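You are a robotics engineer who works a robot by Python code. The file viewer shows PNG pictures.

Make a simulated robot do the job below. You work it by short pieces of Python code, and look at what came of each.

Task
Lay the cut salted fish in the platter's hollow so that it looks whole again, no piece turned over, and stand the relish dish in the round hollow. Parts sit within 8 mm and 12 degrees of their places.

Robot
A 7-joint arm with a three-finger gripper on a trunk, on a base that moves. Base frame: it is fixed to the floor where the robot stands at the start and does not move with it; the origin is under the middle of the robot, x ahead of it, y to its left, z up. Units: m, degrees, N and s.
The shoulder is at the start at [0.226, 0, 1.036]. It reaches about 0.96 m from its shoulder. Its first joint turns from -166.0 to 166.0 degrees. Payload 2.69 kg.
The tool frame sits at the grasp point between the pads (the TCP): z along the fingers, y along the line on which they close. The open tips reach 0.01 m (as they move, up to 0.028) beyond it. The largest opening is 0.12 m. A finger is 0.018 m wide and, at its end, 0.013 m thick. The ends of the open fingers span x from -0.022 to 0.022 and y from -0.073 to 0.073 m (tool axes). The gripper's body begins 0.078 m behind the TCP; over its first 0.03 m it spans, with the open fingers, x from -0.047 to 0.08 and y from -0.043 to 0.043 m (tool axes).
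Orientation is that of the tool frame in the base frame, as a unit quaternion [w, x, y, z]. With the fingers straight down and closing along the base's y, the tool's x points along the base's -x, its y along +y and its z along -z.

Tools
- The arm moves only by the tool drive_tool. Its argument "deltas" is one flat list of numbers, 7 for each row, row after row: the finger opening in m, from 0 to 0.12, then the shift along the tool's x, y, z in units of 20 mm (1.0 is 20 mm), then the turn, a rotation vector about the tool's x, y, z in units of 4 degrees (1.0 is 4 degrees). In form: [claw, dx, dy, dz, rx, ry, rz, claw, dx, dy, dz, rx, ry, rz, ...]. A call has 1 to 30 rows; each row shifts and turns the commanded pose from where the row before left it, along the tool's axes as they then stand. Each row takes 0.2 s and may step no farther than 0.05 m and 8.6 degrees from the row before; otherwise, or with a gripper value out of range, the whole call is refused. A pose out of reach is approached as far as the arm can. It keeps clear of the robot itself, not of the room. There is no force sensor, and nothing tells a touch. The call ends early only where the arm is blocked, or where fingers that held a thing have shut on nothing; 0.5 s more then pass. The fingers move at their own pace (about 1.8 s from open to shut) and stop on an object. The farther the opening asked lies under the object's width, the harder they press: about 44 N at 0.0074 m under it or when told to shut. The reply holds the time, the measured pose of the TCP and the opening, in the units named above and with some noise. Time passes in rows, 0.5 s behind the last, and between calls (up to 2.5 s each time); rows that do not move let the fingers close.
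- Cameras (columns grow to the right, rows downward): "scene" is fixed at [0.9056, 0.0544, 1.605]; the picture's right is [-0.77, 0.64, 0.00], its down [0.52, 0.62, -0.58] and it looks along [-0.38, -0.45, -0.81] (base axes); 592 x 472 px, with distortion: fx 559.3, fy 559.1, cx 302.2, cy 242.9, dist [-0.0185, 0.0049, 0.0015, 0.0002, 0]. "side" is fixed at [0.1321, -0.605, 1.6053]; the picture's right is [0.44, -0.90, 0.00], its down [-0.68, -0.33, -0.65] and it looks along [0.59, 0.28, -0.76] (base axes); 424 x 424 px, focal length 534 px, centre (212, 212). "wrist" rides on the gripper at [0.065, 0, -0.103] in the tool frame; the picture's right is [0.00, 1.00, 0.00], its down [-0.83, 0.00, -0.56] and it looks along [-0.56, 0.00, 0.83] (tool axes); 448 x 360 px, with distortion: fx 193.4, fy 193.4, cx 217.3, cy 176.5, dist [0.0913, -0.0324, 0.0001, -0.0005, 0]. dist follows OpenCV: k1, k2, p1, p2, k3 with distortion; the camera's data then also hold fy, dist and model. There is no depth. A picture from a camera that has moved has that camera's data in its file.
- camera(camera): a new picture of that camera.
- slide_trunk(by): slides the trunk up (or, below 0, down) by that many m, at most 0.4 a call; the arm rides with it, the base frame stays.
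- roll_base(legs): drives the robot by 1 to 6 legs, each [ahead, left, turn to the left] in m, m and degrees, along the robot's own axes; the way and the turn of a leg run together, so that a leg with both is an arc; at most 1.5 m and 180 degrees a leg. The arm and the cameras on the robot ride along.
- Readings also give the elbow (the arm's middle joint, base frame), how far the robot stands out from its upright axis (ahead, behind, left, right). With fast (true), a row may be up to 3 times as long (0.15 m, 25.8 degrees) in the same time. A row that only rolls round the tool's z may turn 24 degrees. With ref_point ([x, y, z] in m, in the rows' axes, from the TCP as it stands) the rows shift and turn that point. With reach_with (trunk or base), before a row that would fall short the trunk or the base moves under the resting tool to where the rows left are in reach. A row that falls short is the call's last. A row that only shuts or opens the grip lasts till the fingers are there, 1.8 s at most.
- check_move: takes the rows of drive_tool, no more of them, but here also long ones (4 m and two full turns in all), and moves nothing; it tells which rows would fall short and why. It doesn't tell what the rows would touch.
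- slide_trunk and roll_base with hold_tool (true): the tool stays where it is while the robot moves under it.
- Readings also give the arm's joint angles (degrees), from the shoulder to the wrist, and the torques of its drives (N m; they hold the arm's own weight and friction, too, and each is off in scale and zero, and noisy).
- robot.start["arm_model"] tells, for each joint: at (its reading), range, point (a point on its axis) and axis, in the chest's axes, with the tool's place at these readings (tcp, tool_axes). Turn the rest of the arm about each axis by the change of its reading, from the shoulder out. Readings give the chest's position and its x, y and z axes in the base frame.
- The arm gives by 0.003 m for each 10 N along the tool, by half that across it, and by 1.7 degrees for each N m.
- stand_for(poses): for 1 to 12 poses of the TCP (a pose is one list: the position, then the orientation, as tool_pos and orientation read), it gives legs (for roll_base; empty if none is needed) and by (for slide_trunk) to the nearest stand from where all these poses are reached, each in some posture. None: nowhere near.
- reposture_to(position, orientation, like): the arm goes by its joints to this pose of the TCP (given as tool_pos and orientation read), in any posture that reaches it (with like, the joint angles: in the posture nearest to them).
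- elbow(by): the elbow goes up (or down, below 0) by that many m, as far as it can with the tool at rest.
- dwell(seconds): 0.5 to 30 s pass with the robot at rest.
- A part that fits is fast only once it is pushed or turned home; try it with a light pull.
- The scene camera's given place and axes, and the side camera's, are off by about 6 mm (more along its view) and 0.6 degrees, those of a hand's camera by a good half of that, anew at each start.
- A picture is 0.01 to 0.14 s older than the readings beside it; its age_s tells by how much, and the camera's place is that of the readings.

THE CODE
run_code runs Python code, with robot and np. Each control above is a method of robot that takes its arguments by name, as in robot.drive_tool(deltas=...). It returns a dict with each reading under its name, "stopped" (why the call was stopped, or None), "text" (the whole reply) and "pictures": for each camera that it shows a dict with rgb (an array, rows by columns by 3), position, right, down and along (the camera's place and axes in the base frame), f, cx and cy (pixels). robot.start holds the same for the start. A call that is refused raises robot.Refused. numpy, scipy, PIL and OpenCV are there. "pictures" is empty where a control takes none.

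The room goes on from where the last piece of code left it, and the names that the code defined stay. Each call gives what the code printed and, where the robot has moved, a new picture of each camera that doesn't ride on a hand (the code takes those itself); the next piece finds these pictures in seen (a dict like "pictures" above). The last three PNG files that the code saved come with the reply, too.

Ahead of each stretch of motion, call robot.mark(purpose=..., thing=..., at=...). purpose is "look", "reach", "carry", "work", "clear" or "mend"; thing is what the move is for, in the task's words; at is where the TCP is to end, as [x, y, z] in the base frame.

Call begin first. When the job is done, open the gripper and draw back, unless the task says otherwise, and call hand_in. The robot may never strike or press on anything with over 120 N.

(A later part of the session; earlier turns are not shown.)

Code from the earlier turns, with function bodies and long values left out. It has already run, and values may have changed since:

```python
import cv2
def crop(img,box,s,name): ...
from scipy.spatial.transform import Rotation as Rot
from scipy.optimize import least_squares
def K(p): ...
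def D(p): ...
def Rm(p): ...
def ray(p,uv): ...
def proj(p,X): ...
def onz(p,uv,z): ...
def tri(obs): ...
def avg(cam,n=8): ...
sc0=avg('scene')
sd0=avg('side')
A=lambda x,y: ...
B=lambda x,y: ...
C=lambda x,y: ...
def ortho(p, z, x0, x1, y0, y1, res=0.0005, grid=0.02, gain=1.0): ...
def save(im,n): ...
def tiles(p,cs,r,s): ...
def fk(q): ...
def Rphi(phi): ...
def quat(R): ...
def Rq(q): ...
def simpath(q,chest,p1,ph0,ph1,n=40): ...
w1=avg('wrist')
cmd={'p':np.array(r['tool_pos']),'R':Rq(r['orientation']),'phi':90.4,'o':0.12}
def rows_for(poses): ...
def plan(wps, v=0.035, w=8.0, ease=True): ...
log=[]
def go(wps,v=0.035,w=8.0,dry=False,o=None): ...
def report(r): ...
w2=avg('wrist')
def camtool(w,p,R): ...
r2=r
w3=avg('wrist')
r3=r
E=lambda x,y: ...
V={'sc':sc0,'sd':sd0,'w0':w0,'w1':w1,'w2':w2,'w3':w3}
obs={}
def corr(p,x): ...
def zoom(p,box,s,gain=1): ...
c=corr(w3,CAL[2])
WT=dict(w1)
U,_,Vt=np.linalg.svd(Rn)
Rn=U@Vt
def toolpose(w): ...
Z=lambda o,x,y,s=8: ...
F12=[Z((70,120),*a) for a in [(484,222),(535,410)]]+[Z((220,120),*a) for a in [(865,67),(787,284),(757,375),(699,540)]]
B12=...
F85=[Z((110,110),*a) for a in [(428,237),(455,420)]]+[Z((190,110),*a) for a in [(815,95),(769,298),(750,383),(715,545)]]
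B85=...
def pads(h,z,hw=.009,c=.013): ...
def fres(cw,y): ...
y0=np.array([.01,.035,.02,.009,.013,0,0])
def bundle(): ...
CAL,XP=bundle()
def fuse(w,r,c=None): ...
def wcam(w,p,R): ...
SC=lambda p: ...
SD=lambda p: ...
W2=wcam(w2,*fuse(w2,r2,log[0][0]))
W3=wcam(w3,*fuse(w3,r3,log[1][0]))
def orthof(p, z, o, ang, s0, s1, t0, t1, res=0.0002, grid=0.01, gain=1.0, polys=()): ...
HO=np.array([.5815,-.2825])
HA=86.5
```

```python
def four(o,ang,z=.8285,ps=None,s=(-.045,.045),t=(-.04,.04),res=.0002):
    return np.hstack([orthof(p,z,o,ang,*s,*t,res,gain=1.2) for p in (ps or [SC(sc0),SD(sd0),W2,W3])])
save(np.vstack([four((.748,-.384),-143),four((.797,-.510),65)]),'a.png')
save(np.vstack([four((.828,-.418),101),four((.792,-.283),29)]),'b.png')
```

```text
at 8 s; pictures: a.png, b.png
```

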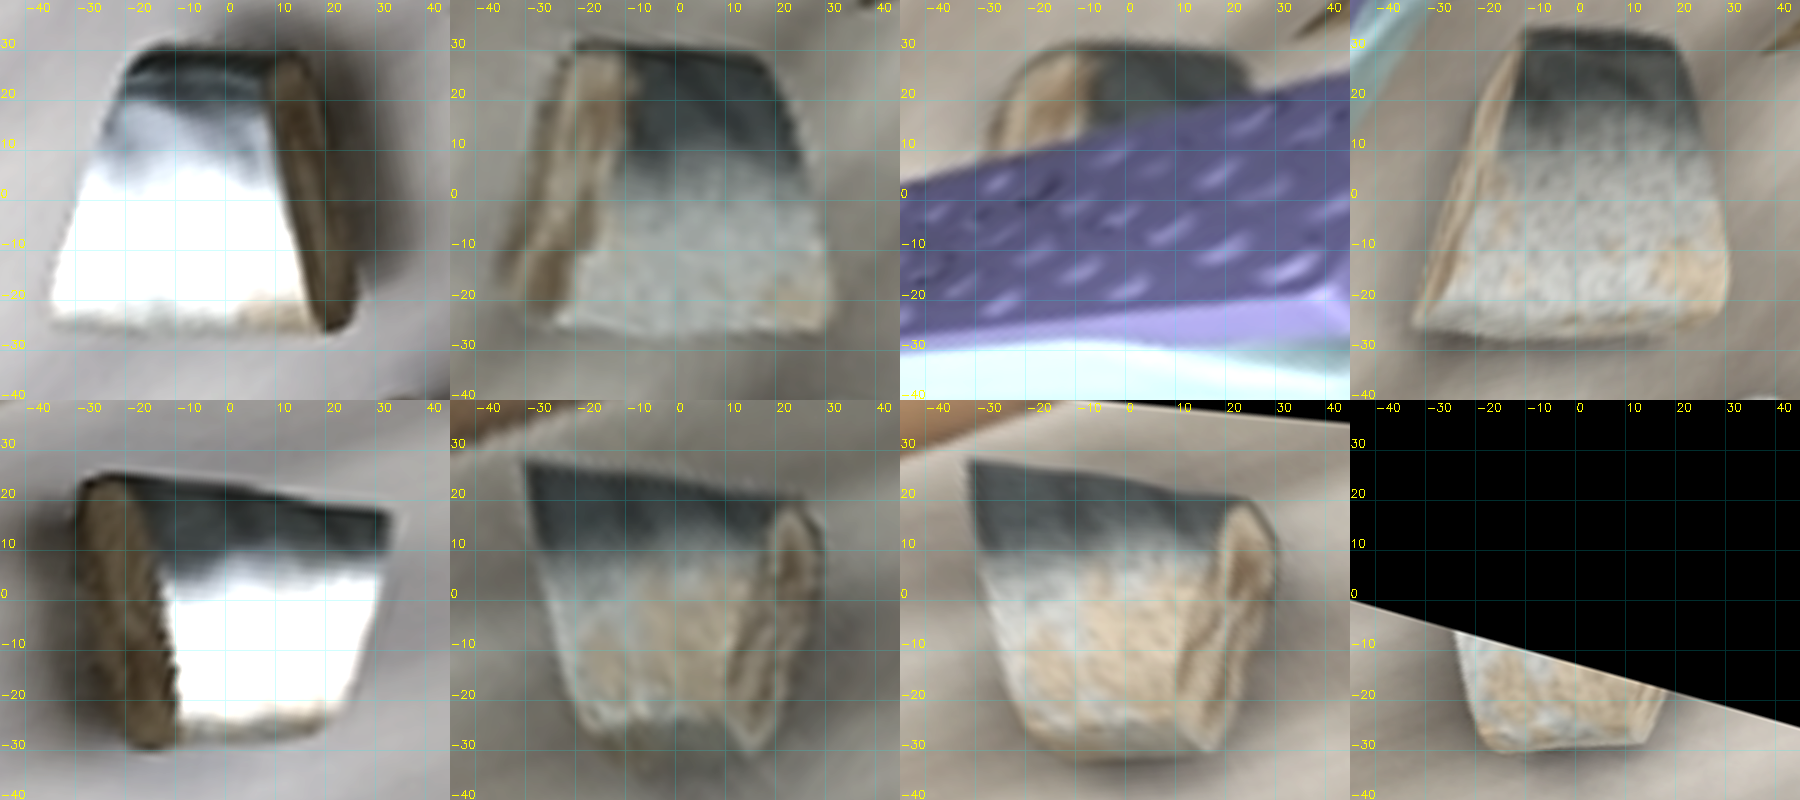

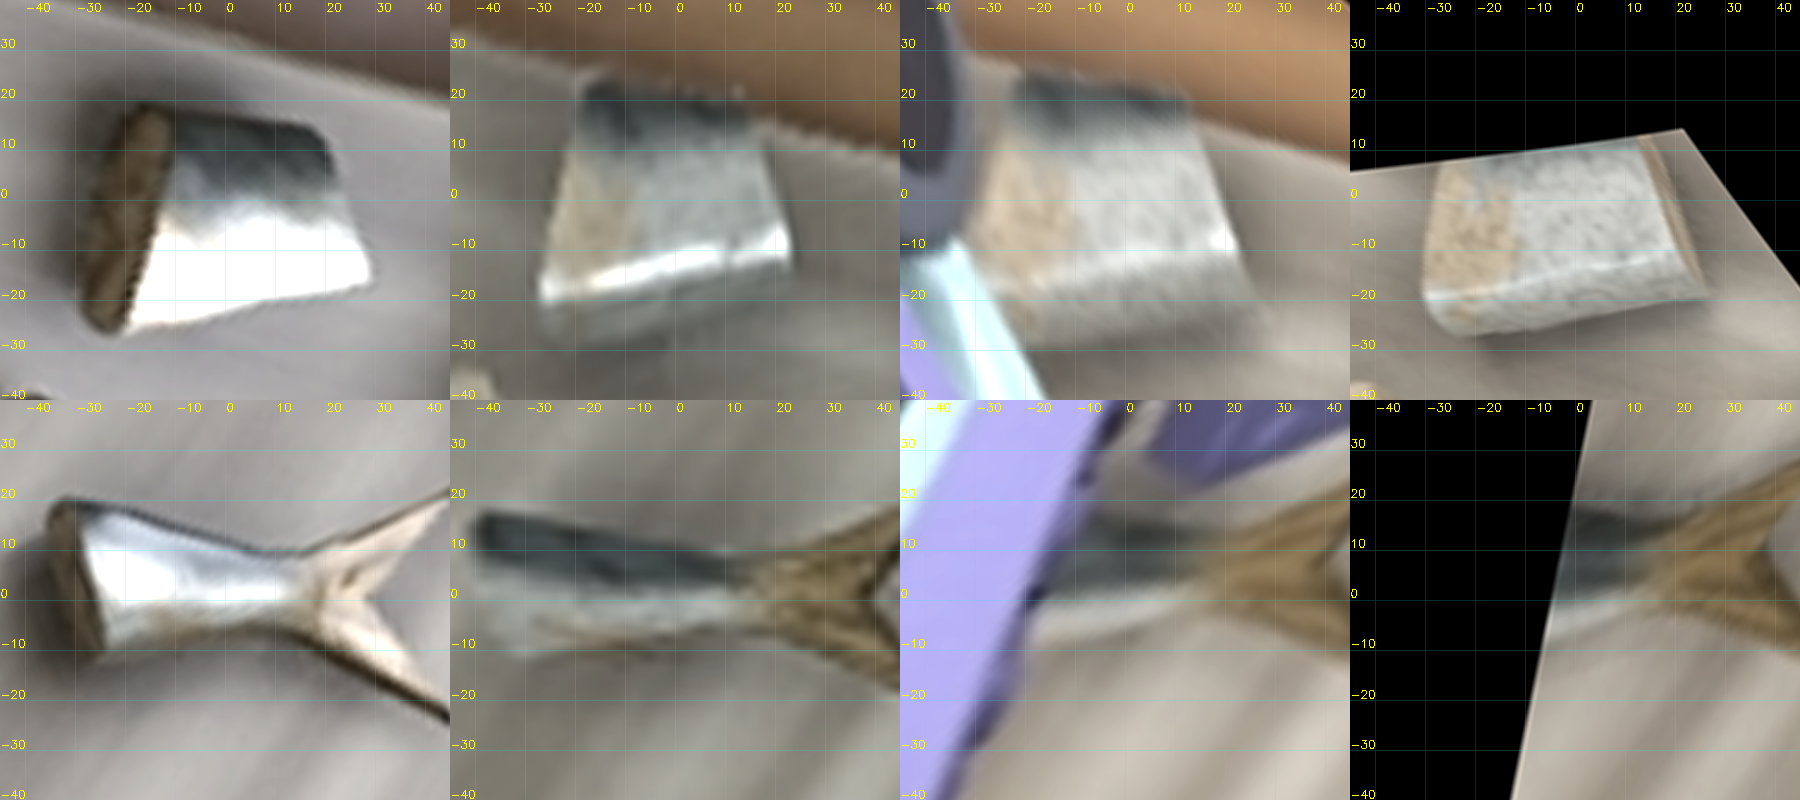

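```python
ZB=.8167;ZP=.8172;ZH=.8115
WS=np.array([(0,2.5),(9,11),(24,19.5),(45,26),(74,28.5),(110,26.5),(147,22),(187,15),(222,7.5),(230,7.5)])/1000
HS=np.array([(0,13),(9,18),(24,21),(45,22),(110,22),(147,21),(190,17),(230,9)])/1000
CUT=[(0,0),(.05875,15),(.10475,-12.5),(.14875,13),(.19125,-15),(.23,0)]
def frame(o,ang,z):
    a=np.radians(ang);T=np.eye(4);T[:3,0]=[-np.cos(a),-np.sin(a),0];T[:3,1]=[np.sin(a),-np.cos(a),0];T[:3,3]=[o[0],o[1],z];return T
def tf(T,P): return np.array(P).reshape(-1,3)@T[:3,:3].T+T[:3,3]
def sh(s=0,t=0,a=0,z=0,about=0):
    T=np.eye(4);T[:3,:3]=Rot.from_euler('z',a,degrees=True).as_matrix();c=np.array([about,0,0]);T[:3,3]=c-T[:3,:3]@c+[s,t,z];return T
def ring(s0,ang,n=3.2):
    th=np.linspace(0,2*np.pi,48,endpoint=False);c=np.sign(np.cos(th))*abs(np.cos(th))**(2/n);sn=np.sign(np.sin(th))*abs(np.sin(th))**(2/n)
    s=np.full(48,s0)
    for _ in range(4): t=np.interp(s,*WS.T)*c;s=s0+t*np.tan(np.radians(ang))
    h=np.interp(s,*HS.T);b=np.interp(s,[0,.009,.024],[.008,.003,0])
    return np.c_[s,t,b+(h-b)/2*(1+sn)]
def rings(i):
    (s0,a0),(s1,a1)=CUT[i],CUT[i+1];s0+=.00025*(i>0);s1-=.00025
    return [ring(s0+(s1-s0)*u,a0+(a1-a0)*u) for u in np.linspace(0,1,9)]
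FIN=np.array([(.226,.007,.005),(.269,.0236,.005),(.249,0,.005),(.269,-.0236,.005),(.226,-.007,.005)])
HW=np.array([(-1.5,7.5),(7,14.5),(20,21.5),(27,24.5),(45,30),(76,32.5),(113,30.5),(150,26),(190,19.5),(225,12.5),(275.5,28)])/1000
TH=frame(HO,HA,ZP);HOL=tf(TH,np.c_[np.r_[HW[:,0],HW[::-1,0]],np.r_[HW[:,1],-HW[::-1,1]],np.zeros(22)])
def circ(c,r): th=np.linspace(0,2*np.pi,48,endpoint=False);return np.array(c)+np.c_[r*np.cos(th),r*np.sin(th),0*th]
RH=tf(TH,[.329,-.0003,0])[0]
def overlay(p,items,c=None,r=60,s=6,lines=(),gain=1.15):
    u,v=proj(p,c)[0];u0=int(u)-r;v0=int(v)-r
    M=np.array([[s,0,(.5-u0)*s-.5],[0,s,(.5-v0)*s-.5]]);im=np.clip(cv2.warpAffine(p['rgb'],M,(2*r*s,2*r*s),flags=cv2.INTER_CUBIC)*float(gain),0,255).astype(np.uint8)
    def pl(uv,col): cv2.polylines(im,[np.round((uv*s+M[:,2])*16).astype(np.int32)],True,col,1,cv2.LINE_AA,4)
    for i,T in items:
        rs=[proj(p,tf(T,x)) for x in rings(i)]
        pl(cv2.convexHull(np.vstack(rs).astype(np.float32))[:,0],(255,0,0))
        for k,sg in ((0,-1),(-1,1)):
            a=np.radians(CUT[i+(k==-1)][1]);n=T[:3,:3]@np.array([np.cos(a),-np.sin(a),0])*sg
            if n@(p['position']-tf(T,rings(i)[k]).mean(0))>0: pl(rs[k],(255,255,0))
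        if i==4: pl(proj(p,tf(T,FIN)),(255,0,0))
    for L in lines: pl(proj(p,L),(0,255,0))
    return im
def pose_at(o,ang,s,t): return frame(o,ang,ZB)@sh(s,t)
TP=[pose_at((.735,-.519),-38,.0015,.0005),pose_at((.748,-.384),-143,-.0255-.059,.002),pose_at((.797,-.510),65,-.022-.105,-.0035)@sh(a=-1.5,about=.127),pose_at((.828,-.418),101,-.0215-.149,-.002)@sh(a=1,about=.17),pose_at((.792,-.283),29,-.032-.1915,.003)@sh(a=-2,about=.223)]
MID=[.035,.082,.127,.17,.225]
def mid(i,T): return tf(T,[MID[i],0,.011])[0]
g=tf(TP[0],[.0475,0,0])[0];g[2]=.8502;phi0=-38-90+9+360
print(g,phi0)
robot.mark(purpose='reach',thing='head piece of the salted fish',at=g.round(4).tolist())
def look(r,n=6):
    w=avg('wrist',n);return wcam(w,*fuse(w,r,cmd))
r4=go([(g+[0,0,.028],phi0,.075)],v=.025)
W4=look(r4);print(W4['tp']-cmd['p'])
save(np.hstack([overlay(W4,[(0,TP[0])],mid(0,TP[0]),90,4),overlay(W3,[(0,TP[0])],mid(0,TP[0]),60,6)]),'a.png')
save(np.vstack([np.hstack([overlay(p,[(i,TP[i])],mid(i,TP[i]),30,6) for i in range(5)]) for p in [SC(sc0),SD(sd0)]]),'b.png')
crop(W4['rgb'],(0,0,448,360),3,'c.png')
```

```text
[ 0.69607964 -0.48922659  0.8502    ] 241
t 9.1 stop None pos [0.6946, -0.4896, 0.877] err mm [-1.5 -0.4 -1.2] rot [-0.03 -0.11  0.15] open 0.0765 
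 q [-24.0, 107.3, 93.8, 98.6, 73.5, 83.8, -43.8] tq [0.69, 18.15, -8.71, -3.17, -0.13, -0.02, 0.17] elbow [0.5552, -0.1582, 1.1406] chest [0.1278, -0.2685, 1.0366]
[-0.0012699  -0.00048354 -0.00093957]
at 9 s; pictures: scene, side, a.png, b.png, c.png
```

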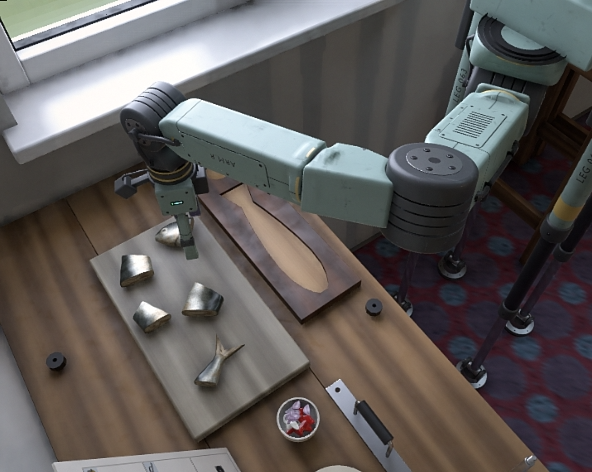

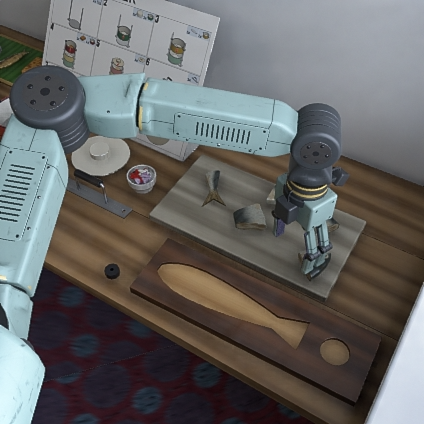

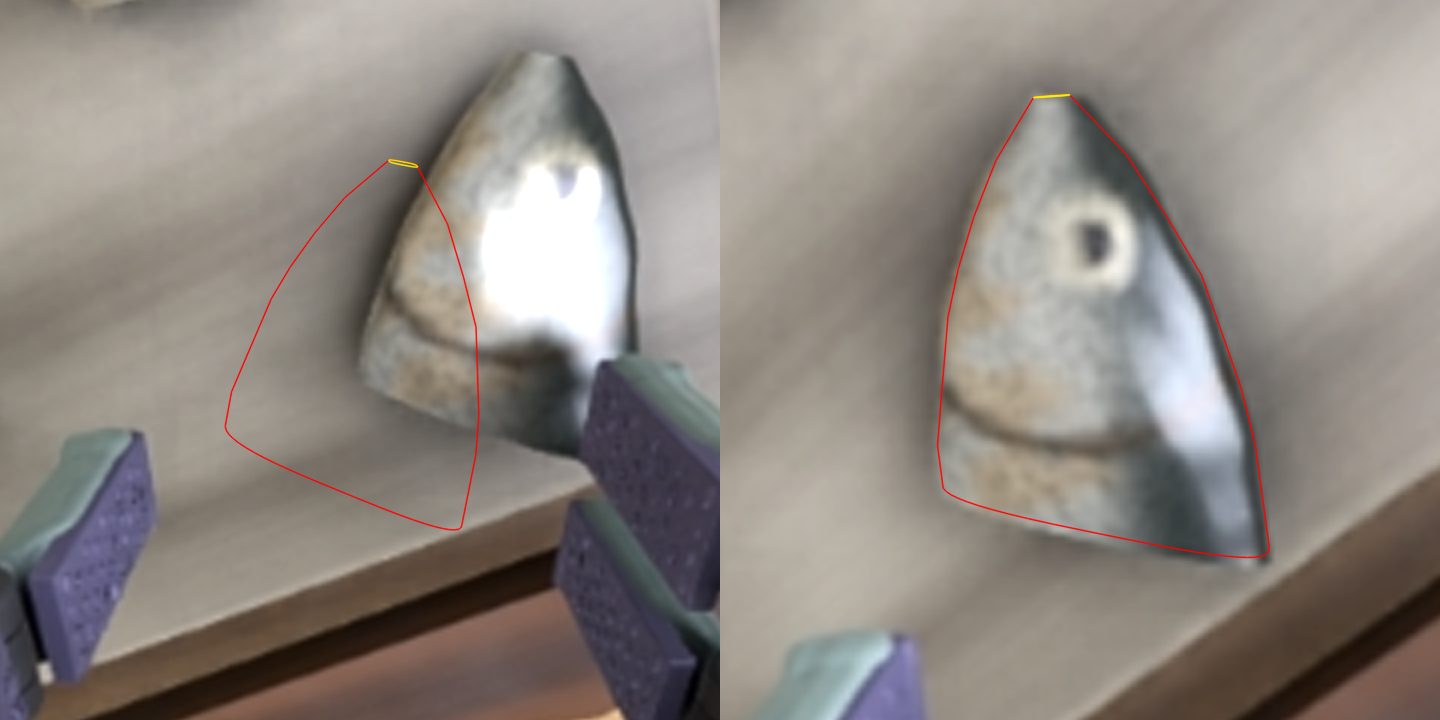

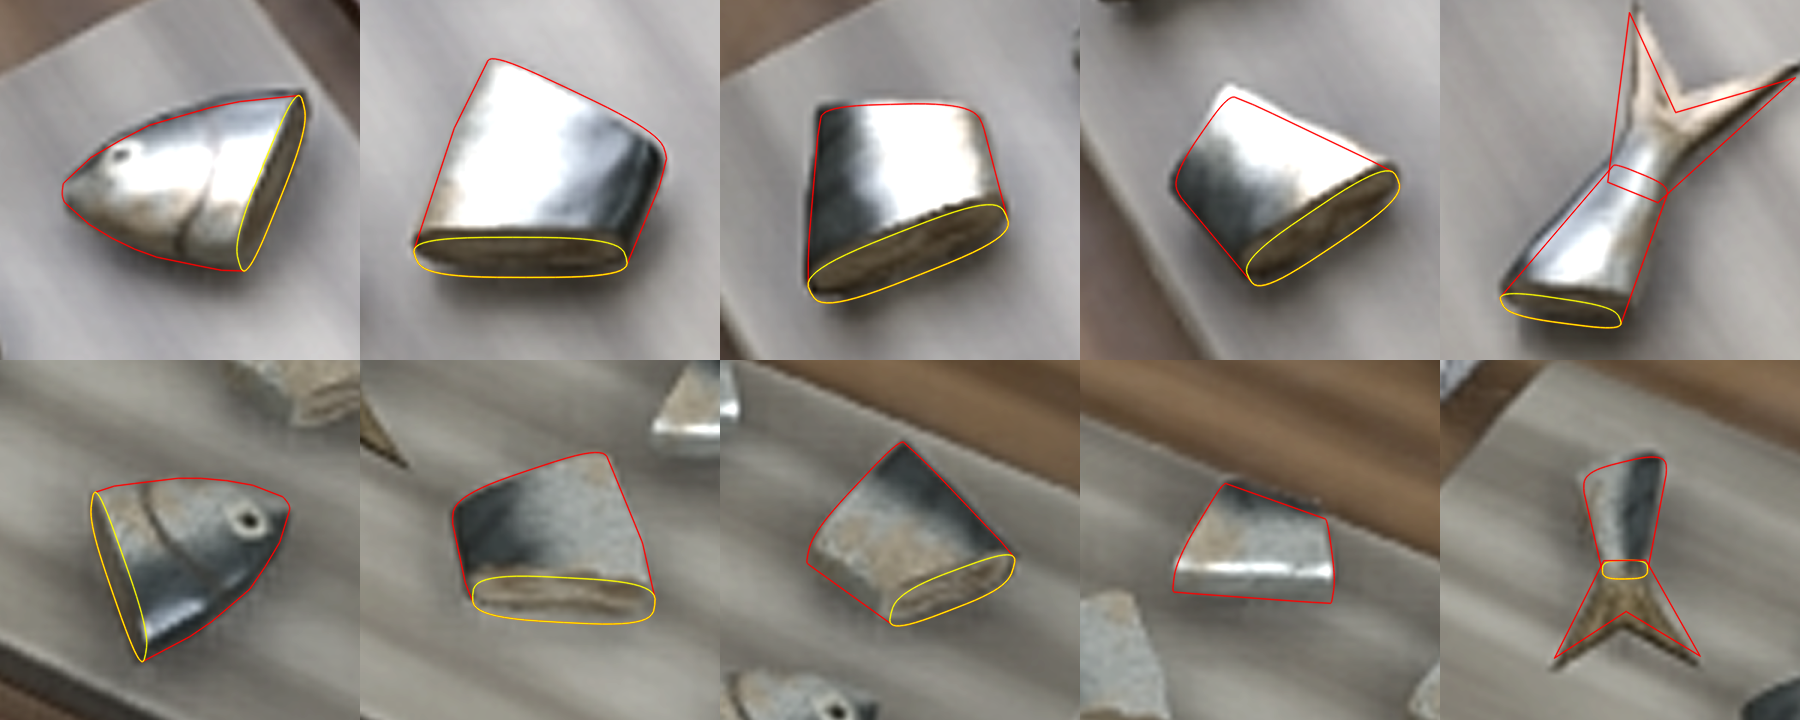

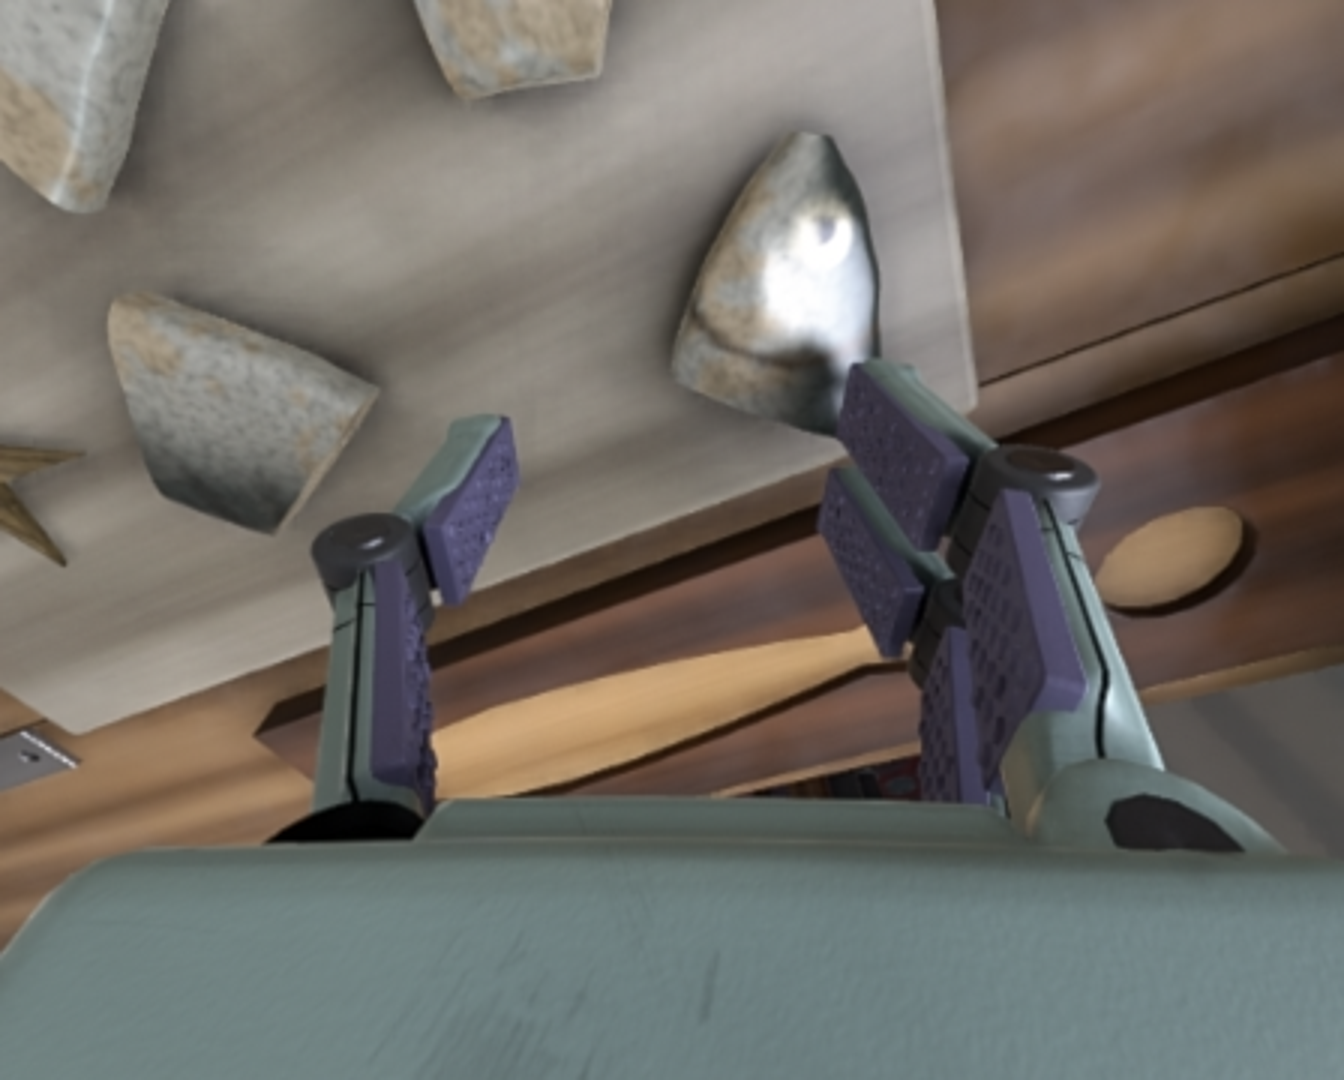

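```python
sc4=SC(avg('scene'));sd4=SD(avg('side'));W4b=look(r4)
print('wrist change',np.abs(W4b['rgb'].astype(float)-W4['rgb']).mean())
def ext(o): return .028-.061+np.sqrt(.061**2-(o/2-.0165)**2)
def tiplines(p,R,o):
    z=ext(o);h=o/2;L=[]
    for c,sg in ((0,-1),(.013,1),(-.013,1)):
        L.append(np.array([[c+.009,sg*h,z],[c-.009,sg*h,z],[c-.009,sg*(h+.013),z],[c+.009,sg*(h+.013),z]])@R.T+p)
    return L
tl=tiplines(W4['tp'],W4['tR'],.0765);print(tl[0])
nose=onz(W4,E(813,132),.8275)[0];eye=onz(W4,E(826,229),.8379)[0];vc=onz(W4,E(673,374),.831)[0];print(nose,eye,vc,'before',onz(W3,E(561,150),.8275),XP['eye'],onz(W3,E(502,346),.831))
T0n=frame(nose,-42,ZB)
save(np.hstack([overlay(p,[(0,T0n)],mid(0,T0n),60,6,lines=tl) for p in [sc4,sd4]]),'a.png')
save(overlay(W4,[(0,T0n)]+[(i,TP[i]) for i in (1,2,3,4)],W4['tp']+[0,0,-.03],224,3,lines=tl+[HOL,circ(RH,.0235)]),'b.png')
d=np.abs(sc4['rgb'].astype(float)-sc0['rgb']).max(2);save(cv2.resize(np.clip(d*4,0,255).astype(np.uint8),None,fx=2,fy=2),'c.png')
```

```text
wrist change 3.66708416005291
[[ 0.72121648 -0.46058806  0.85329786]
 [ 0.70546129 -0.45188327  0.85327526]
 [ 0.71174809 -0.44050451  0.85328097]
 [ 0.72750328 -0.4492093   0.85330357]]
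[ 0.73592646 -0.54535276  0.8275    ] [ 0.71960928 -0.54031264  0.8379    ] [ 0.70535034 -0.49572818  0.831     ] before [[ 0.73293151 -0.51900552  0.8275    ]] [ 0.71579218 -0.51216742  0.83785928] [[ 0.70919108 -0.46504737  0.831     ]]
at 9 s; pictures: a.png, b.png, c.png
```

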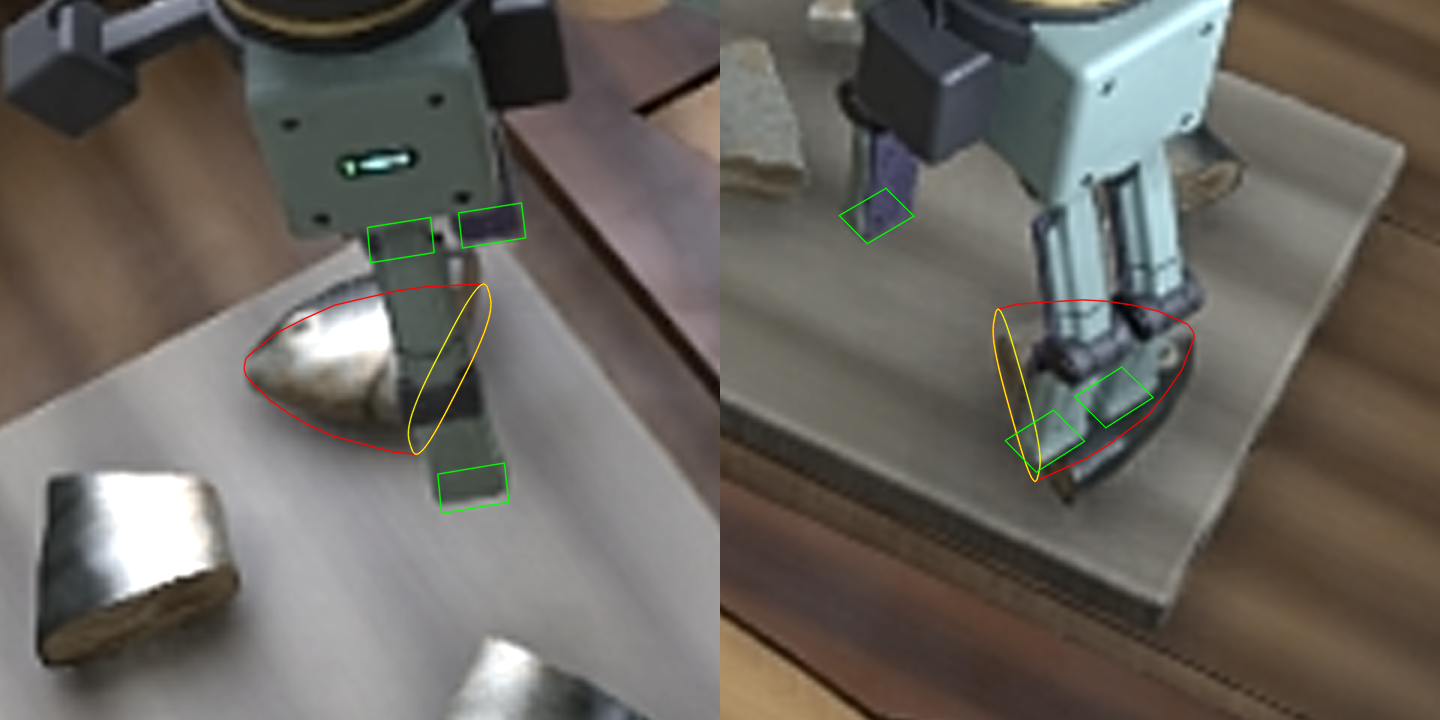

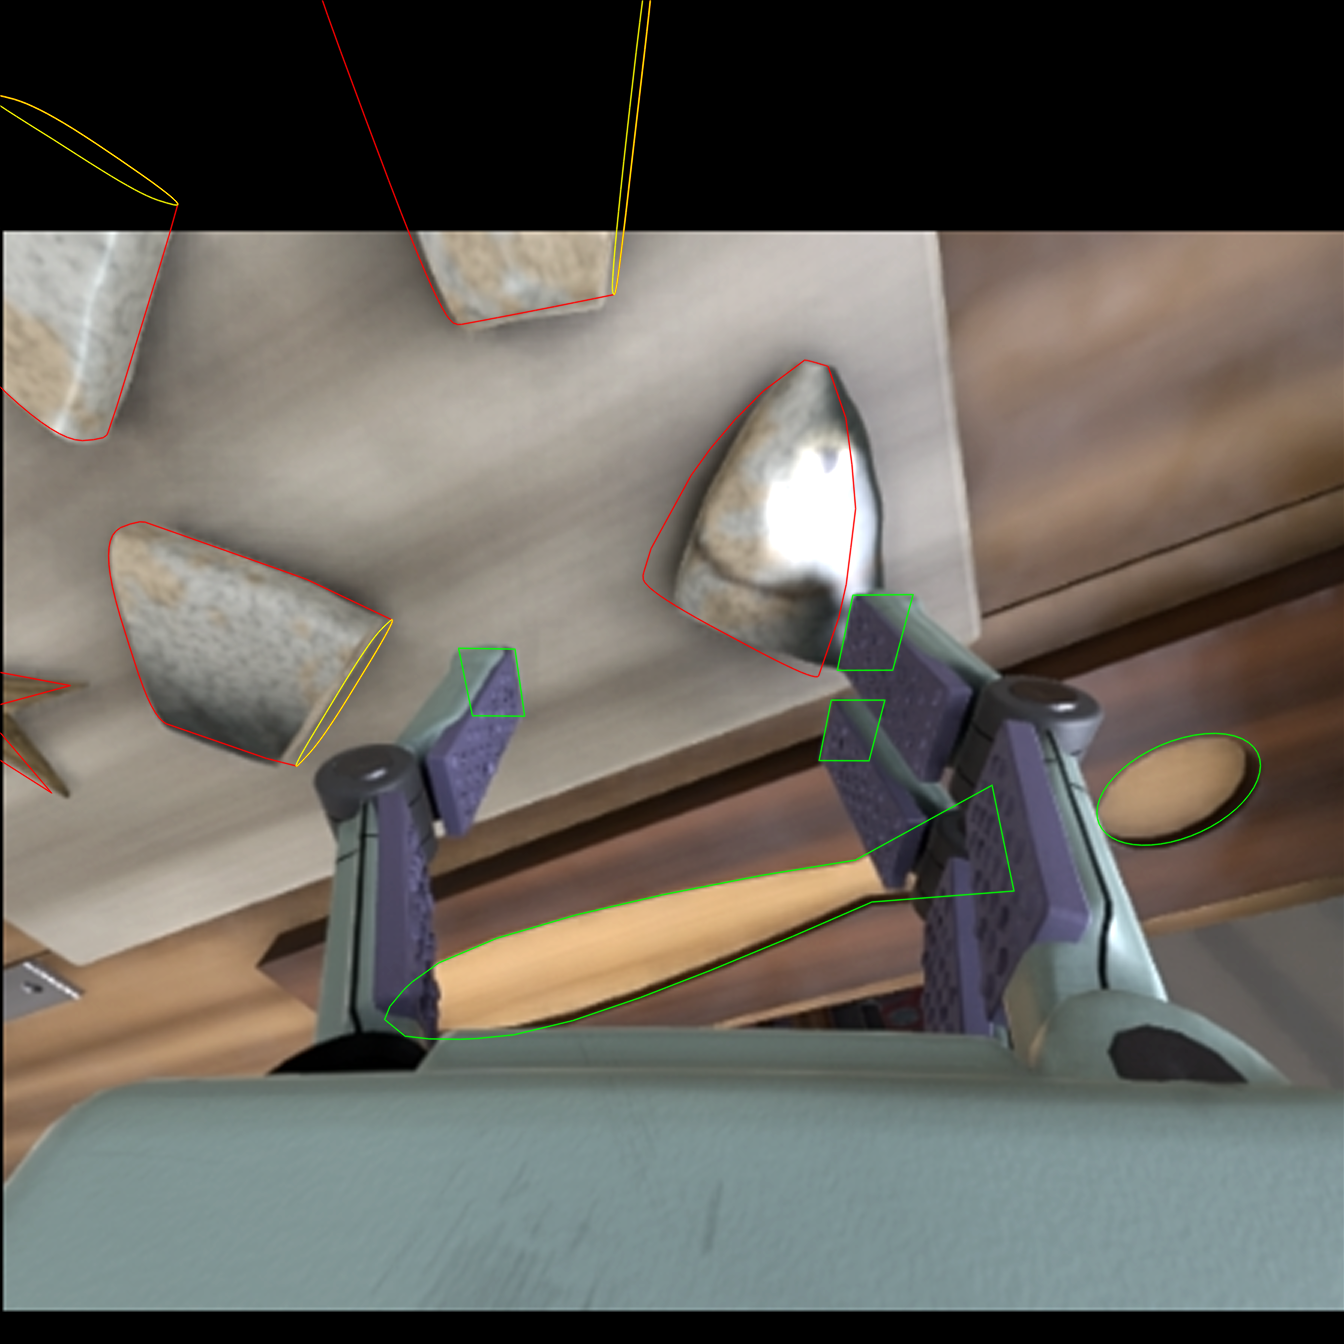

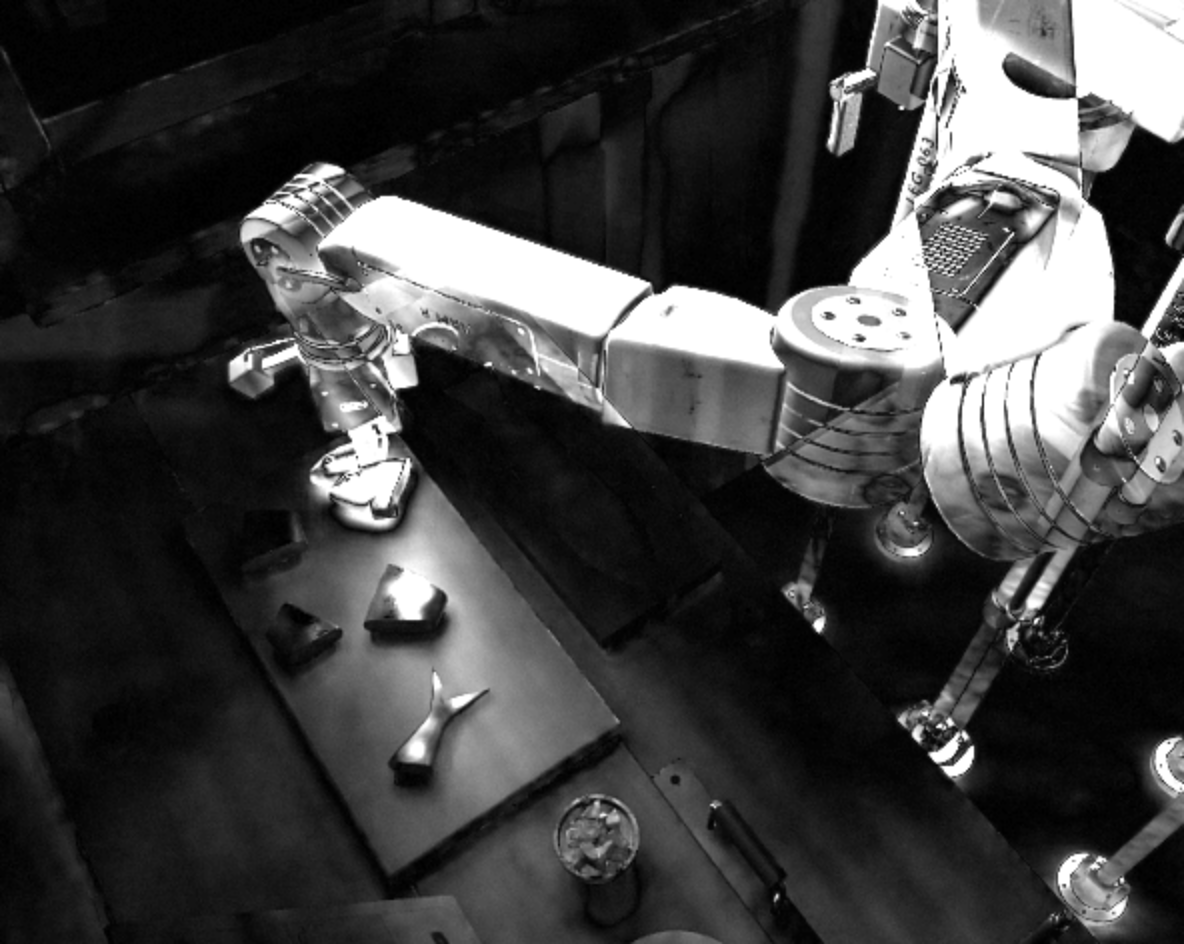

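```python
from scipy.ndimage import gaussian_filter,map_coordinates
from scipy.optimize import minimize
FIN=np.array([(.232,.007,.005),(.272,.0236,.005),(.251,0,.005),(.272,-.0236,.005),(.232,-.007,.005)])
RG=[np.vstack(rings(i)) for i in range(5)]
def hullpts(p,i,T,step=1.5):
    h=cv2.convexHull(proj(p,tf(T,RG[i])).astype(np.float32))[:,0].astype(float);h=np.vstack([h,h[:1]])
    l=np.r_[0,np.cumsum(np.linalg.norm(np.diff(h,axis=0),axis=1))];u=np.linspace(0,l[-1],160,endpoint=False)
    P=np.c_[np.interp(u,l,h[:,0]),np.interp(u,l,h[:,1])];t=np.roll(P,-1,0)-np.roll(P,1,0);t/=np.linalg.norm(t,axis=1)[:,None]
    return P,np.c_[t[:,1],-t[:,0]]
def fmask(p,tp,tR,o):
    m=np.ones(p['rgb'].shape[:2],np.float32)
    for L in tiplines(tp,tR,o):
        uv=proj(p,np.vstack([L,L-tR[:,2]*.055]));cv2.fillConvexPoly(m,cv2.convexHull(np.round(uv).astype(np.int32)),0)
    return cv2.erode(m,np.ones((5,5)))
def fit(i,T,views,span=.002):
    G=[]
    for p,m in views:
        im=np.sqrt(p['rgb'].astype(float))
        G.append(([gaussian_filter(im[...,c],.8,order=(0,1)) for c in range(3)],[gaussian_filter(im[...,c],.8,order=(1,0)) for c in range(3)]))
    def TT(x): return T@sh(x[0]/1000,x[1]/1000,x[2]*2,about=MID[i])
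    def f(x):
        tot=0
        for (p,m),(gx,gy) in zip(views,G):
            P,N=hullpts(p,i,TT(x));c=[P[:,1],P[:,0]]
            g=np.sqrt(sum((map_coordinates(a,c,order=1)*N[:,0]+map_coordinates(b,c,order=1)*N[:,1])**2 for a,b in zip(gx,gy)))
            g=np.sqrt(g+.02)
            if m is not None: k=map_coordinates(m,c,order=1);g=g*k+(1-k)*.6
            tot+=g.mean()
        return -tot
    rs=np.random.RandomState(0);best=None
    for k in range(8):
        x0=rs.randn(3)*span*600*(k>0);s=minimize(f,x0,method='Nelder-Mead',options=dict(initial_simplex=x0+np.vstack([np.zeros(3),np.eye(3)*.6]),xatol=.02,fatol=1e-4))
        if best is None or s.fun<best.fun: best=s
    print('fit',i,(best.x*[1,1,2]).round(2),round(-best.fun,3),round(-f(np.zeros(3)),3));return TT(best.x)
def head_of(T): return np.degrees(np.arctan2(-T[1,0],-T[0,0]))
TP[0]=fit(0,frame(nose,-33,ZB),[(W4,fmask(W4,W4['tp'],W4['tR'],.0765))]);print(head_of(TP[0]),TP[0][:3,3])
save(np.hstack([overlay(W4,[(0,TP[0])],mid(0,TP[0]),75,4)]+[overlay(p,[(0,TP[0])],mid(0,TP[0]),30,10) for p in [sc4,sd4]]),'a.png')
```

```text
fit 0 [ 1.64  2.32 -0.11] 1.062 0.911
-33.11305804356836 [ 0.7332556  -0.54646109  0.8167    ]
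at 9 s; pictures: a.png
```

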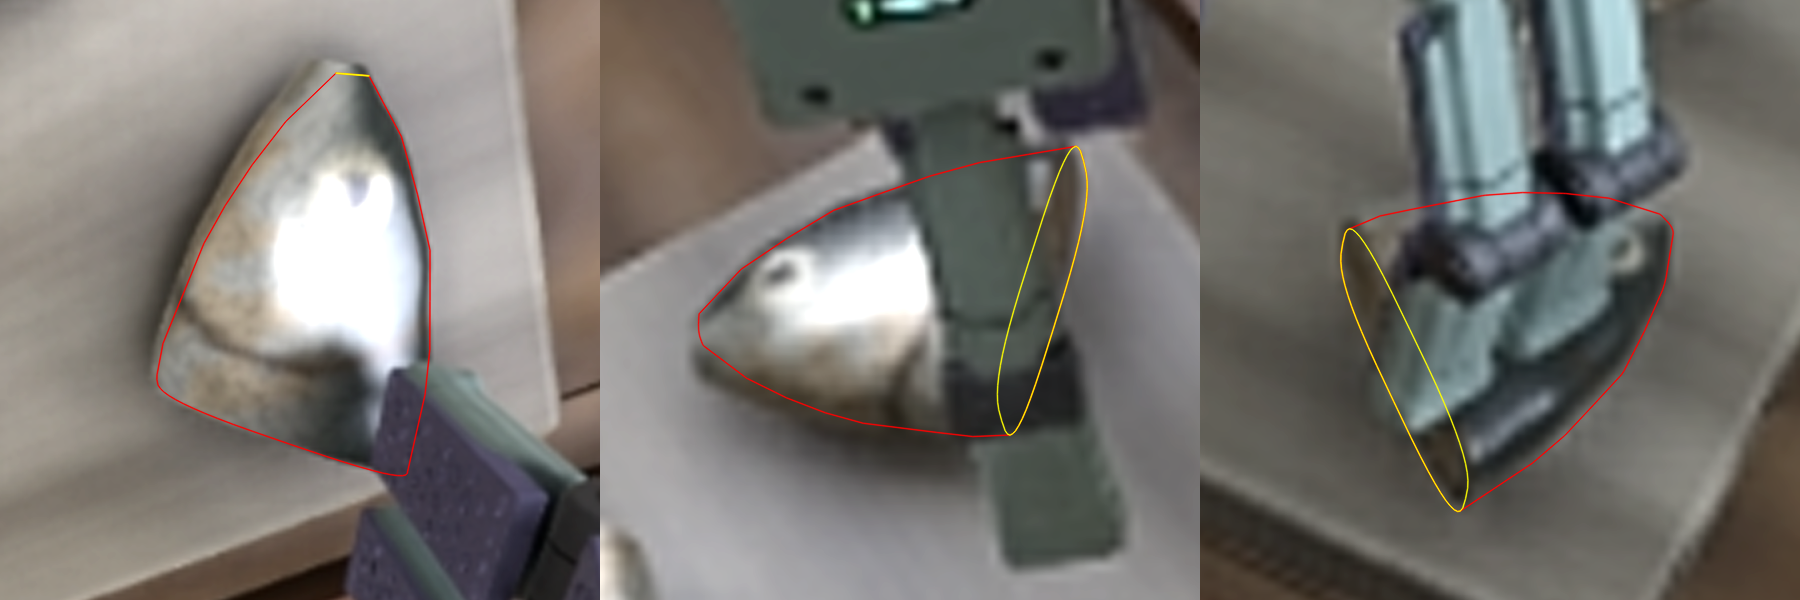

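```python
def ring(s0,ang,n=3.2):
    th=np.linspace(0,2*np.pi,48,endpoint=False);c=np.sign(np.cos(th))*abs(np.cos(th))**(2/n);sn=np.sign(np.sin(th))*abs(np.sin(th))**(2/n)
    s=np.full(48,s0)
    for _ in range(4): t=np.interp(s,*WS.T)*c;s=s0+t*np.tan(np.radians(ang))
    h=np.interp(s,*HS.T)
    return np.c_[s,t,h/2*(1+sn)]
WS=np.array([(0,3),(9,10.5),(24,19),(45,25.7),(74,28.5),(110,26.5),(147,22),(187,15),(226,7.5),(234,7.5)])/1000
HS=np.array([(0,13),(9,18),(24,21.5),(45,23),(110,23),(147,22),(190,19),(234,10)])/1000
CUT=[(0,0),(.06,15),(.106,-12.5),(.150,13),(.1925,-15),(.234,0)]
RG=[np.vstack(rings(i)) for i in range(5)]
TP[0]=fit(0,frame(nose,-33,ZB),[(W4,fmask(W4,W4['tp'],W4['tR'],.0765))]);print(head_of(TP[0]),TP[0][:3,3])
g=tf(TP[0],[.048,0,0])[0];g[2]=.8502;phi0=head_of(TP[0])-90+9+360
print(g,phi0)
robot.mark(purpose='reach',thing='head piece of the salted fish',at=g.round(4).tolist())
OFF=np.array([-.0012,-.0005,-.0005])
r5=go([(g+[0,0,.021]-OFF,phi0,.075)],v=.02)
W5=look(r5);print(W5['tp']-cmd['p'])
T5=fit(0,TP[0],[(W5,fmask(W5,W5['tp'],W5['tR'],.0765))])
save(np.hstack([overlay(W4,[(0,TP[0])],mid(0,TP[0]),80,5),overlay(W5,[(0,T5)],mid(0,T5),80,5)]),'a.png')
```

```text
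fit 0 [0.37 2.12 0.31] 1.083 1.017
-32.6892225729503 [ 0.73456637 -0.54676775  0.8167    ]
[ 0.69416897 -0.52084382  0.8502    ] 246.3107774270497
t 10.0 stop None pos [0.6946, -0.5205, 0.8716] err mm [-0.8 -0.2 -0.1] rot [0.14 0.09 0.04] open 0.0765 
 q [-19.0, 107.1, 95.3, 95.3, 73.2, 83.6, -50.3] tq [-0.21, 18.46, -9.37, -2.72, 0.08, -0.23, 0.12] elbow [0.5625, -0.187, 1.1364] chest [0.128, -0.2685, 1.0366]
[-0.00078158 -0.00012733  0.00014607]
fit 0 [-0.69 -0.87  0.15] 1.039 0.937
at 10 s; pictures: scene, side, a.png
```

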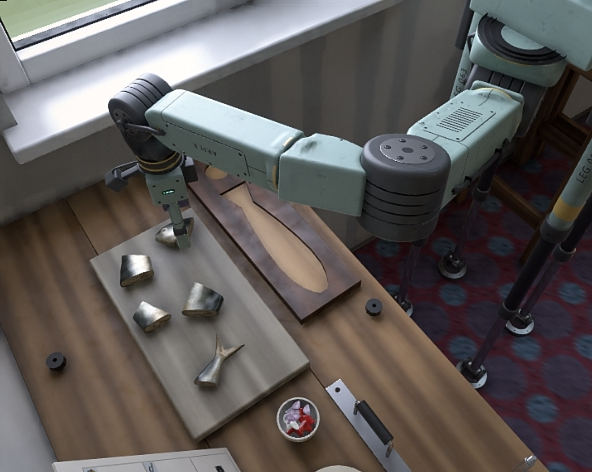

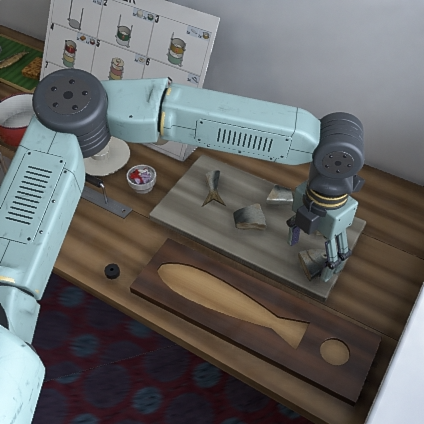

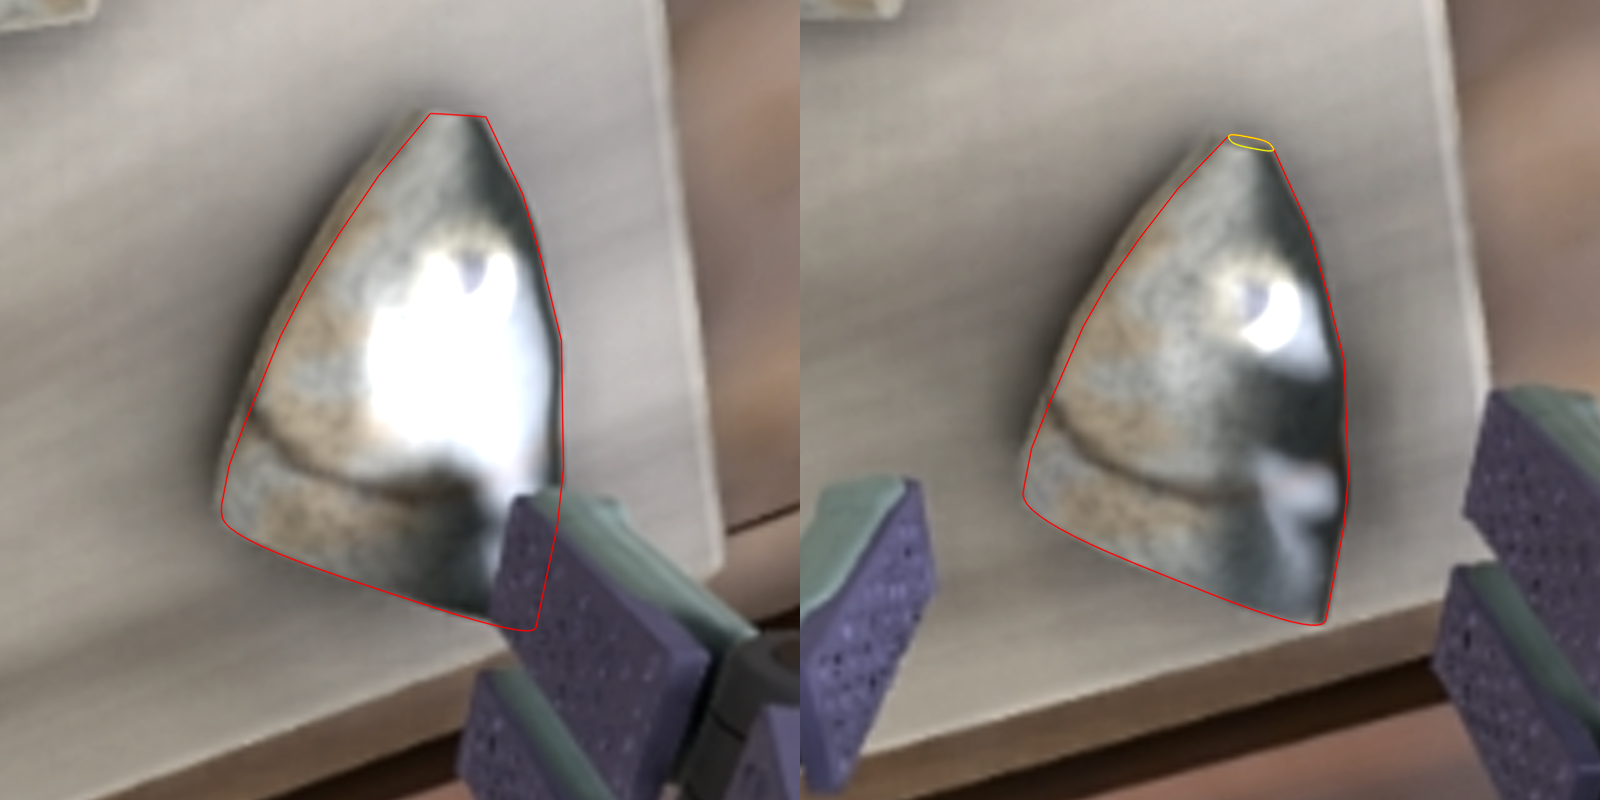

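```python
def grip(o,n=1):
    r=robot.drive_tool(deltas=[float(o),0,0,0,0,0,0]*n);cmd['o']=o;log.append((dict(cmd),r));report(r);return r
def down_close(p,phi,o,v=.012):
    ps,G=plan([(p,phi,cmd['o'])],v,6);ps=ps+[(ps[-1][0],ps[-1][1],cmd['o']),(ps[-1][0],ps[-1][1],o)]
    rows=rows_for(ps);rows[-13:-7]=[0.]*6;rows[-6:]=[0.]*6
    r=robot.drive_tool(deltas=rows);cmd.update(p=ps[-1][0].copy(),R=ps[-1][1],phi=phi,o=o);log.append((dict(cmd),r));report(r);return r
TP[0]=T5@sh(0,-.0005)
g=tf(TP[0],[.048,0,0])[0];g[2]=.8502;phi0=head_of(TP[0])-90+9+360
OFF=np.array([-.001,-.0003,-.0002])
r6=down_close(g-OFF,phi0,.0485)
W6=look(r6);print(W6['tp']-cmd['p'])
T6=fit(0,TP[0],[(W6,fmask(W6,W6['tp'],W6['tR'],r6['opening']))])
save(overlay(W6,[(0,T6)],mid(0,T6),100,5,lines=tiplines(W6['tp'],W6['tR'],r6['opening'])),'a.png')
```

```text
t 12.1 stop None pos [0.6936, -0.5216, 0.851] err mm [-2.9 -1.8  0.6] rot [0.25 0.07 0.11] open 0.0512 
 q [-19.0, 105.7, 97.0, 96.1, 74.9, 81.8, -51.2] tq [-0.23, 19.4, -9.06, -2.53, -0.04, -0.06, 0.08] elbow [0.5662, -0.1831, 1.1335] chest [0.1279, -0.2686, 1.0366]
[-0.00196328 -0.00064389  0.00041558]
fit 0 [-1.95  0.51  1.65] 0.93 0.753
at 12 s; pictures: scene, side, a.png
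```

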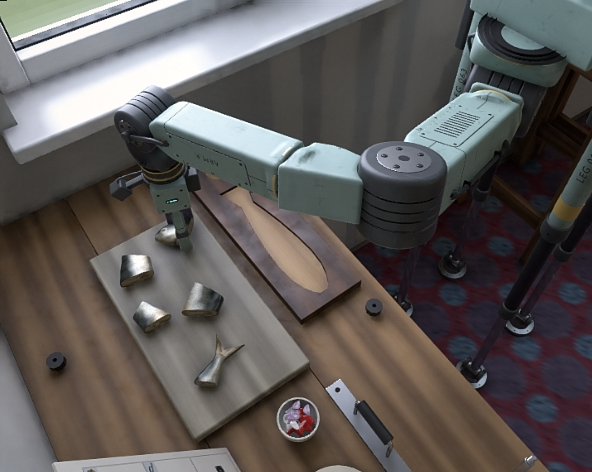

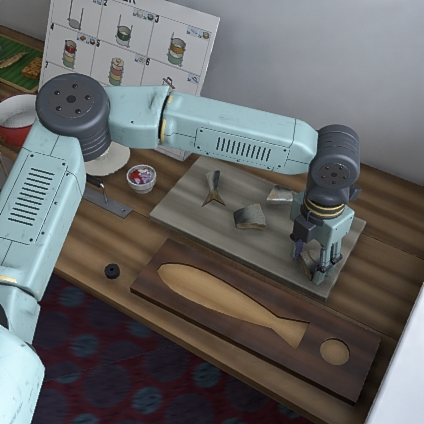

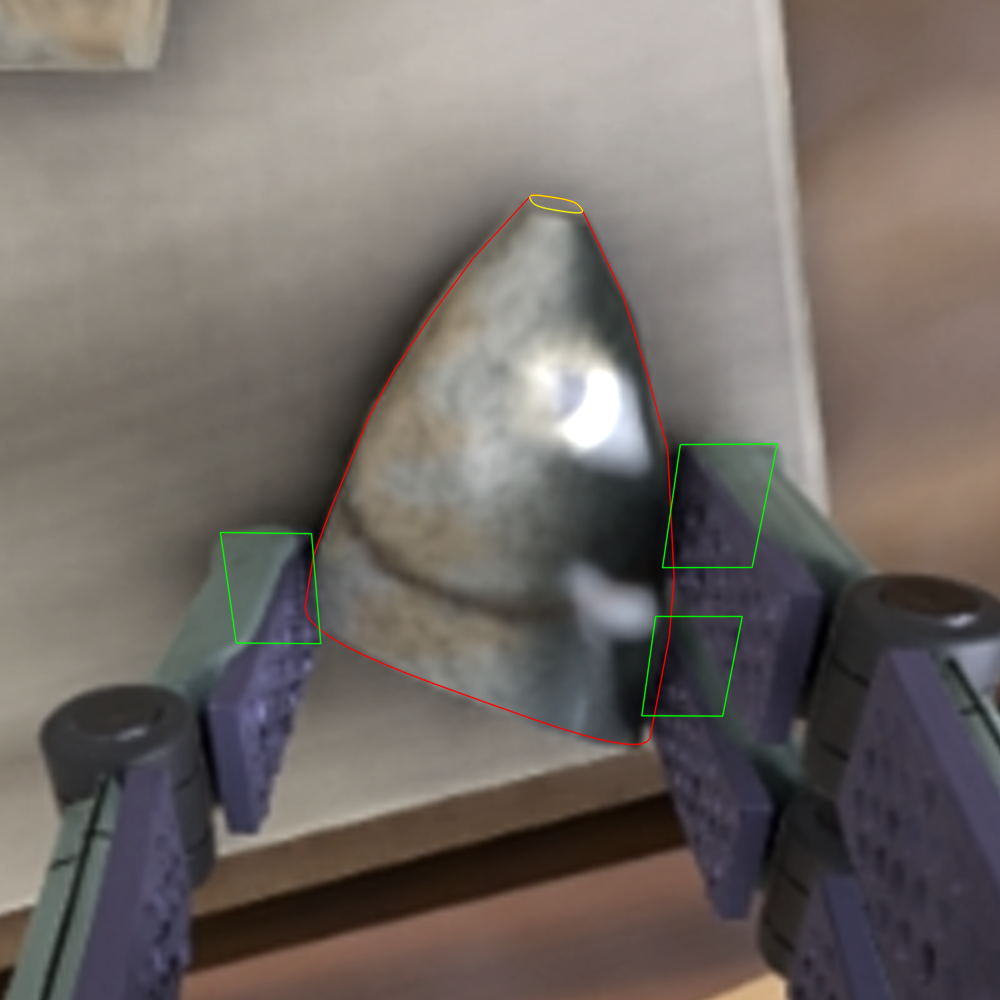

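```python
def T_of(p,R): T=np.eye(4);T[:3,:3]=R;T[:3,3]=p;return T
def phi_of(R,near): a=np.degrees(np.arctan2(R[1,1],R[0,1]));return a+360*np.round((near-a)/360)
def inhand(W,T): return np.linalg.inv(T_of(W['tp'],W['tR']))@T
def tool_for(Tt,IH,near):
    T=Tt@np.linalg.inv(IH);return T[:3,3].copy(),phi_of(T[:3,:3],near)
IH=inhand(W6,T6@sh(.001))
TT0=frame(HO,HA,ZH)@sh(.001)
p,ph=tool_for(TT0,IH,366);print(p,ph)
wps=[(cmd['p']+[0,0,.025],cmd['phi'],cmd['o']),((cmd['p']+p)/2+[0,0,.055],(cmd['phi']+ph)/2,cmd['o']),(p+[0,0,.028],ph,cmd['o']),(p+[0,0,.016],ph,cmd['o'])]
go(wps,v=.022,dry=True)
```

```text
[ 0.57825847 -0.33297738  0.84561558] 363.9381258859834
18 every row is in reach
at 12 s; pictures: scene, side
```

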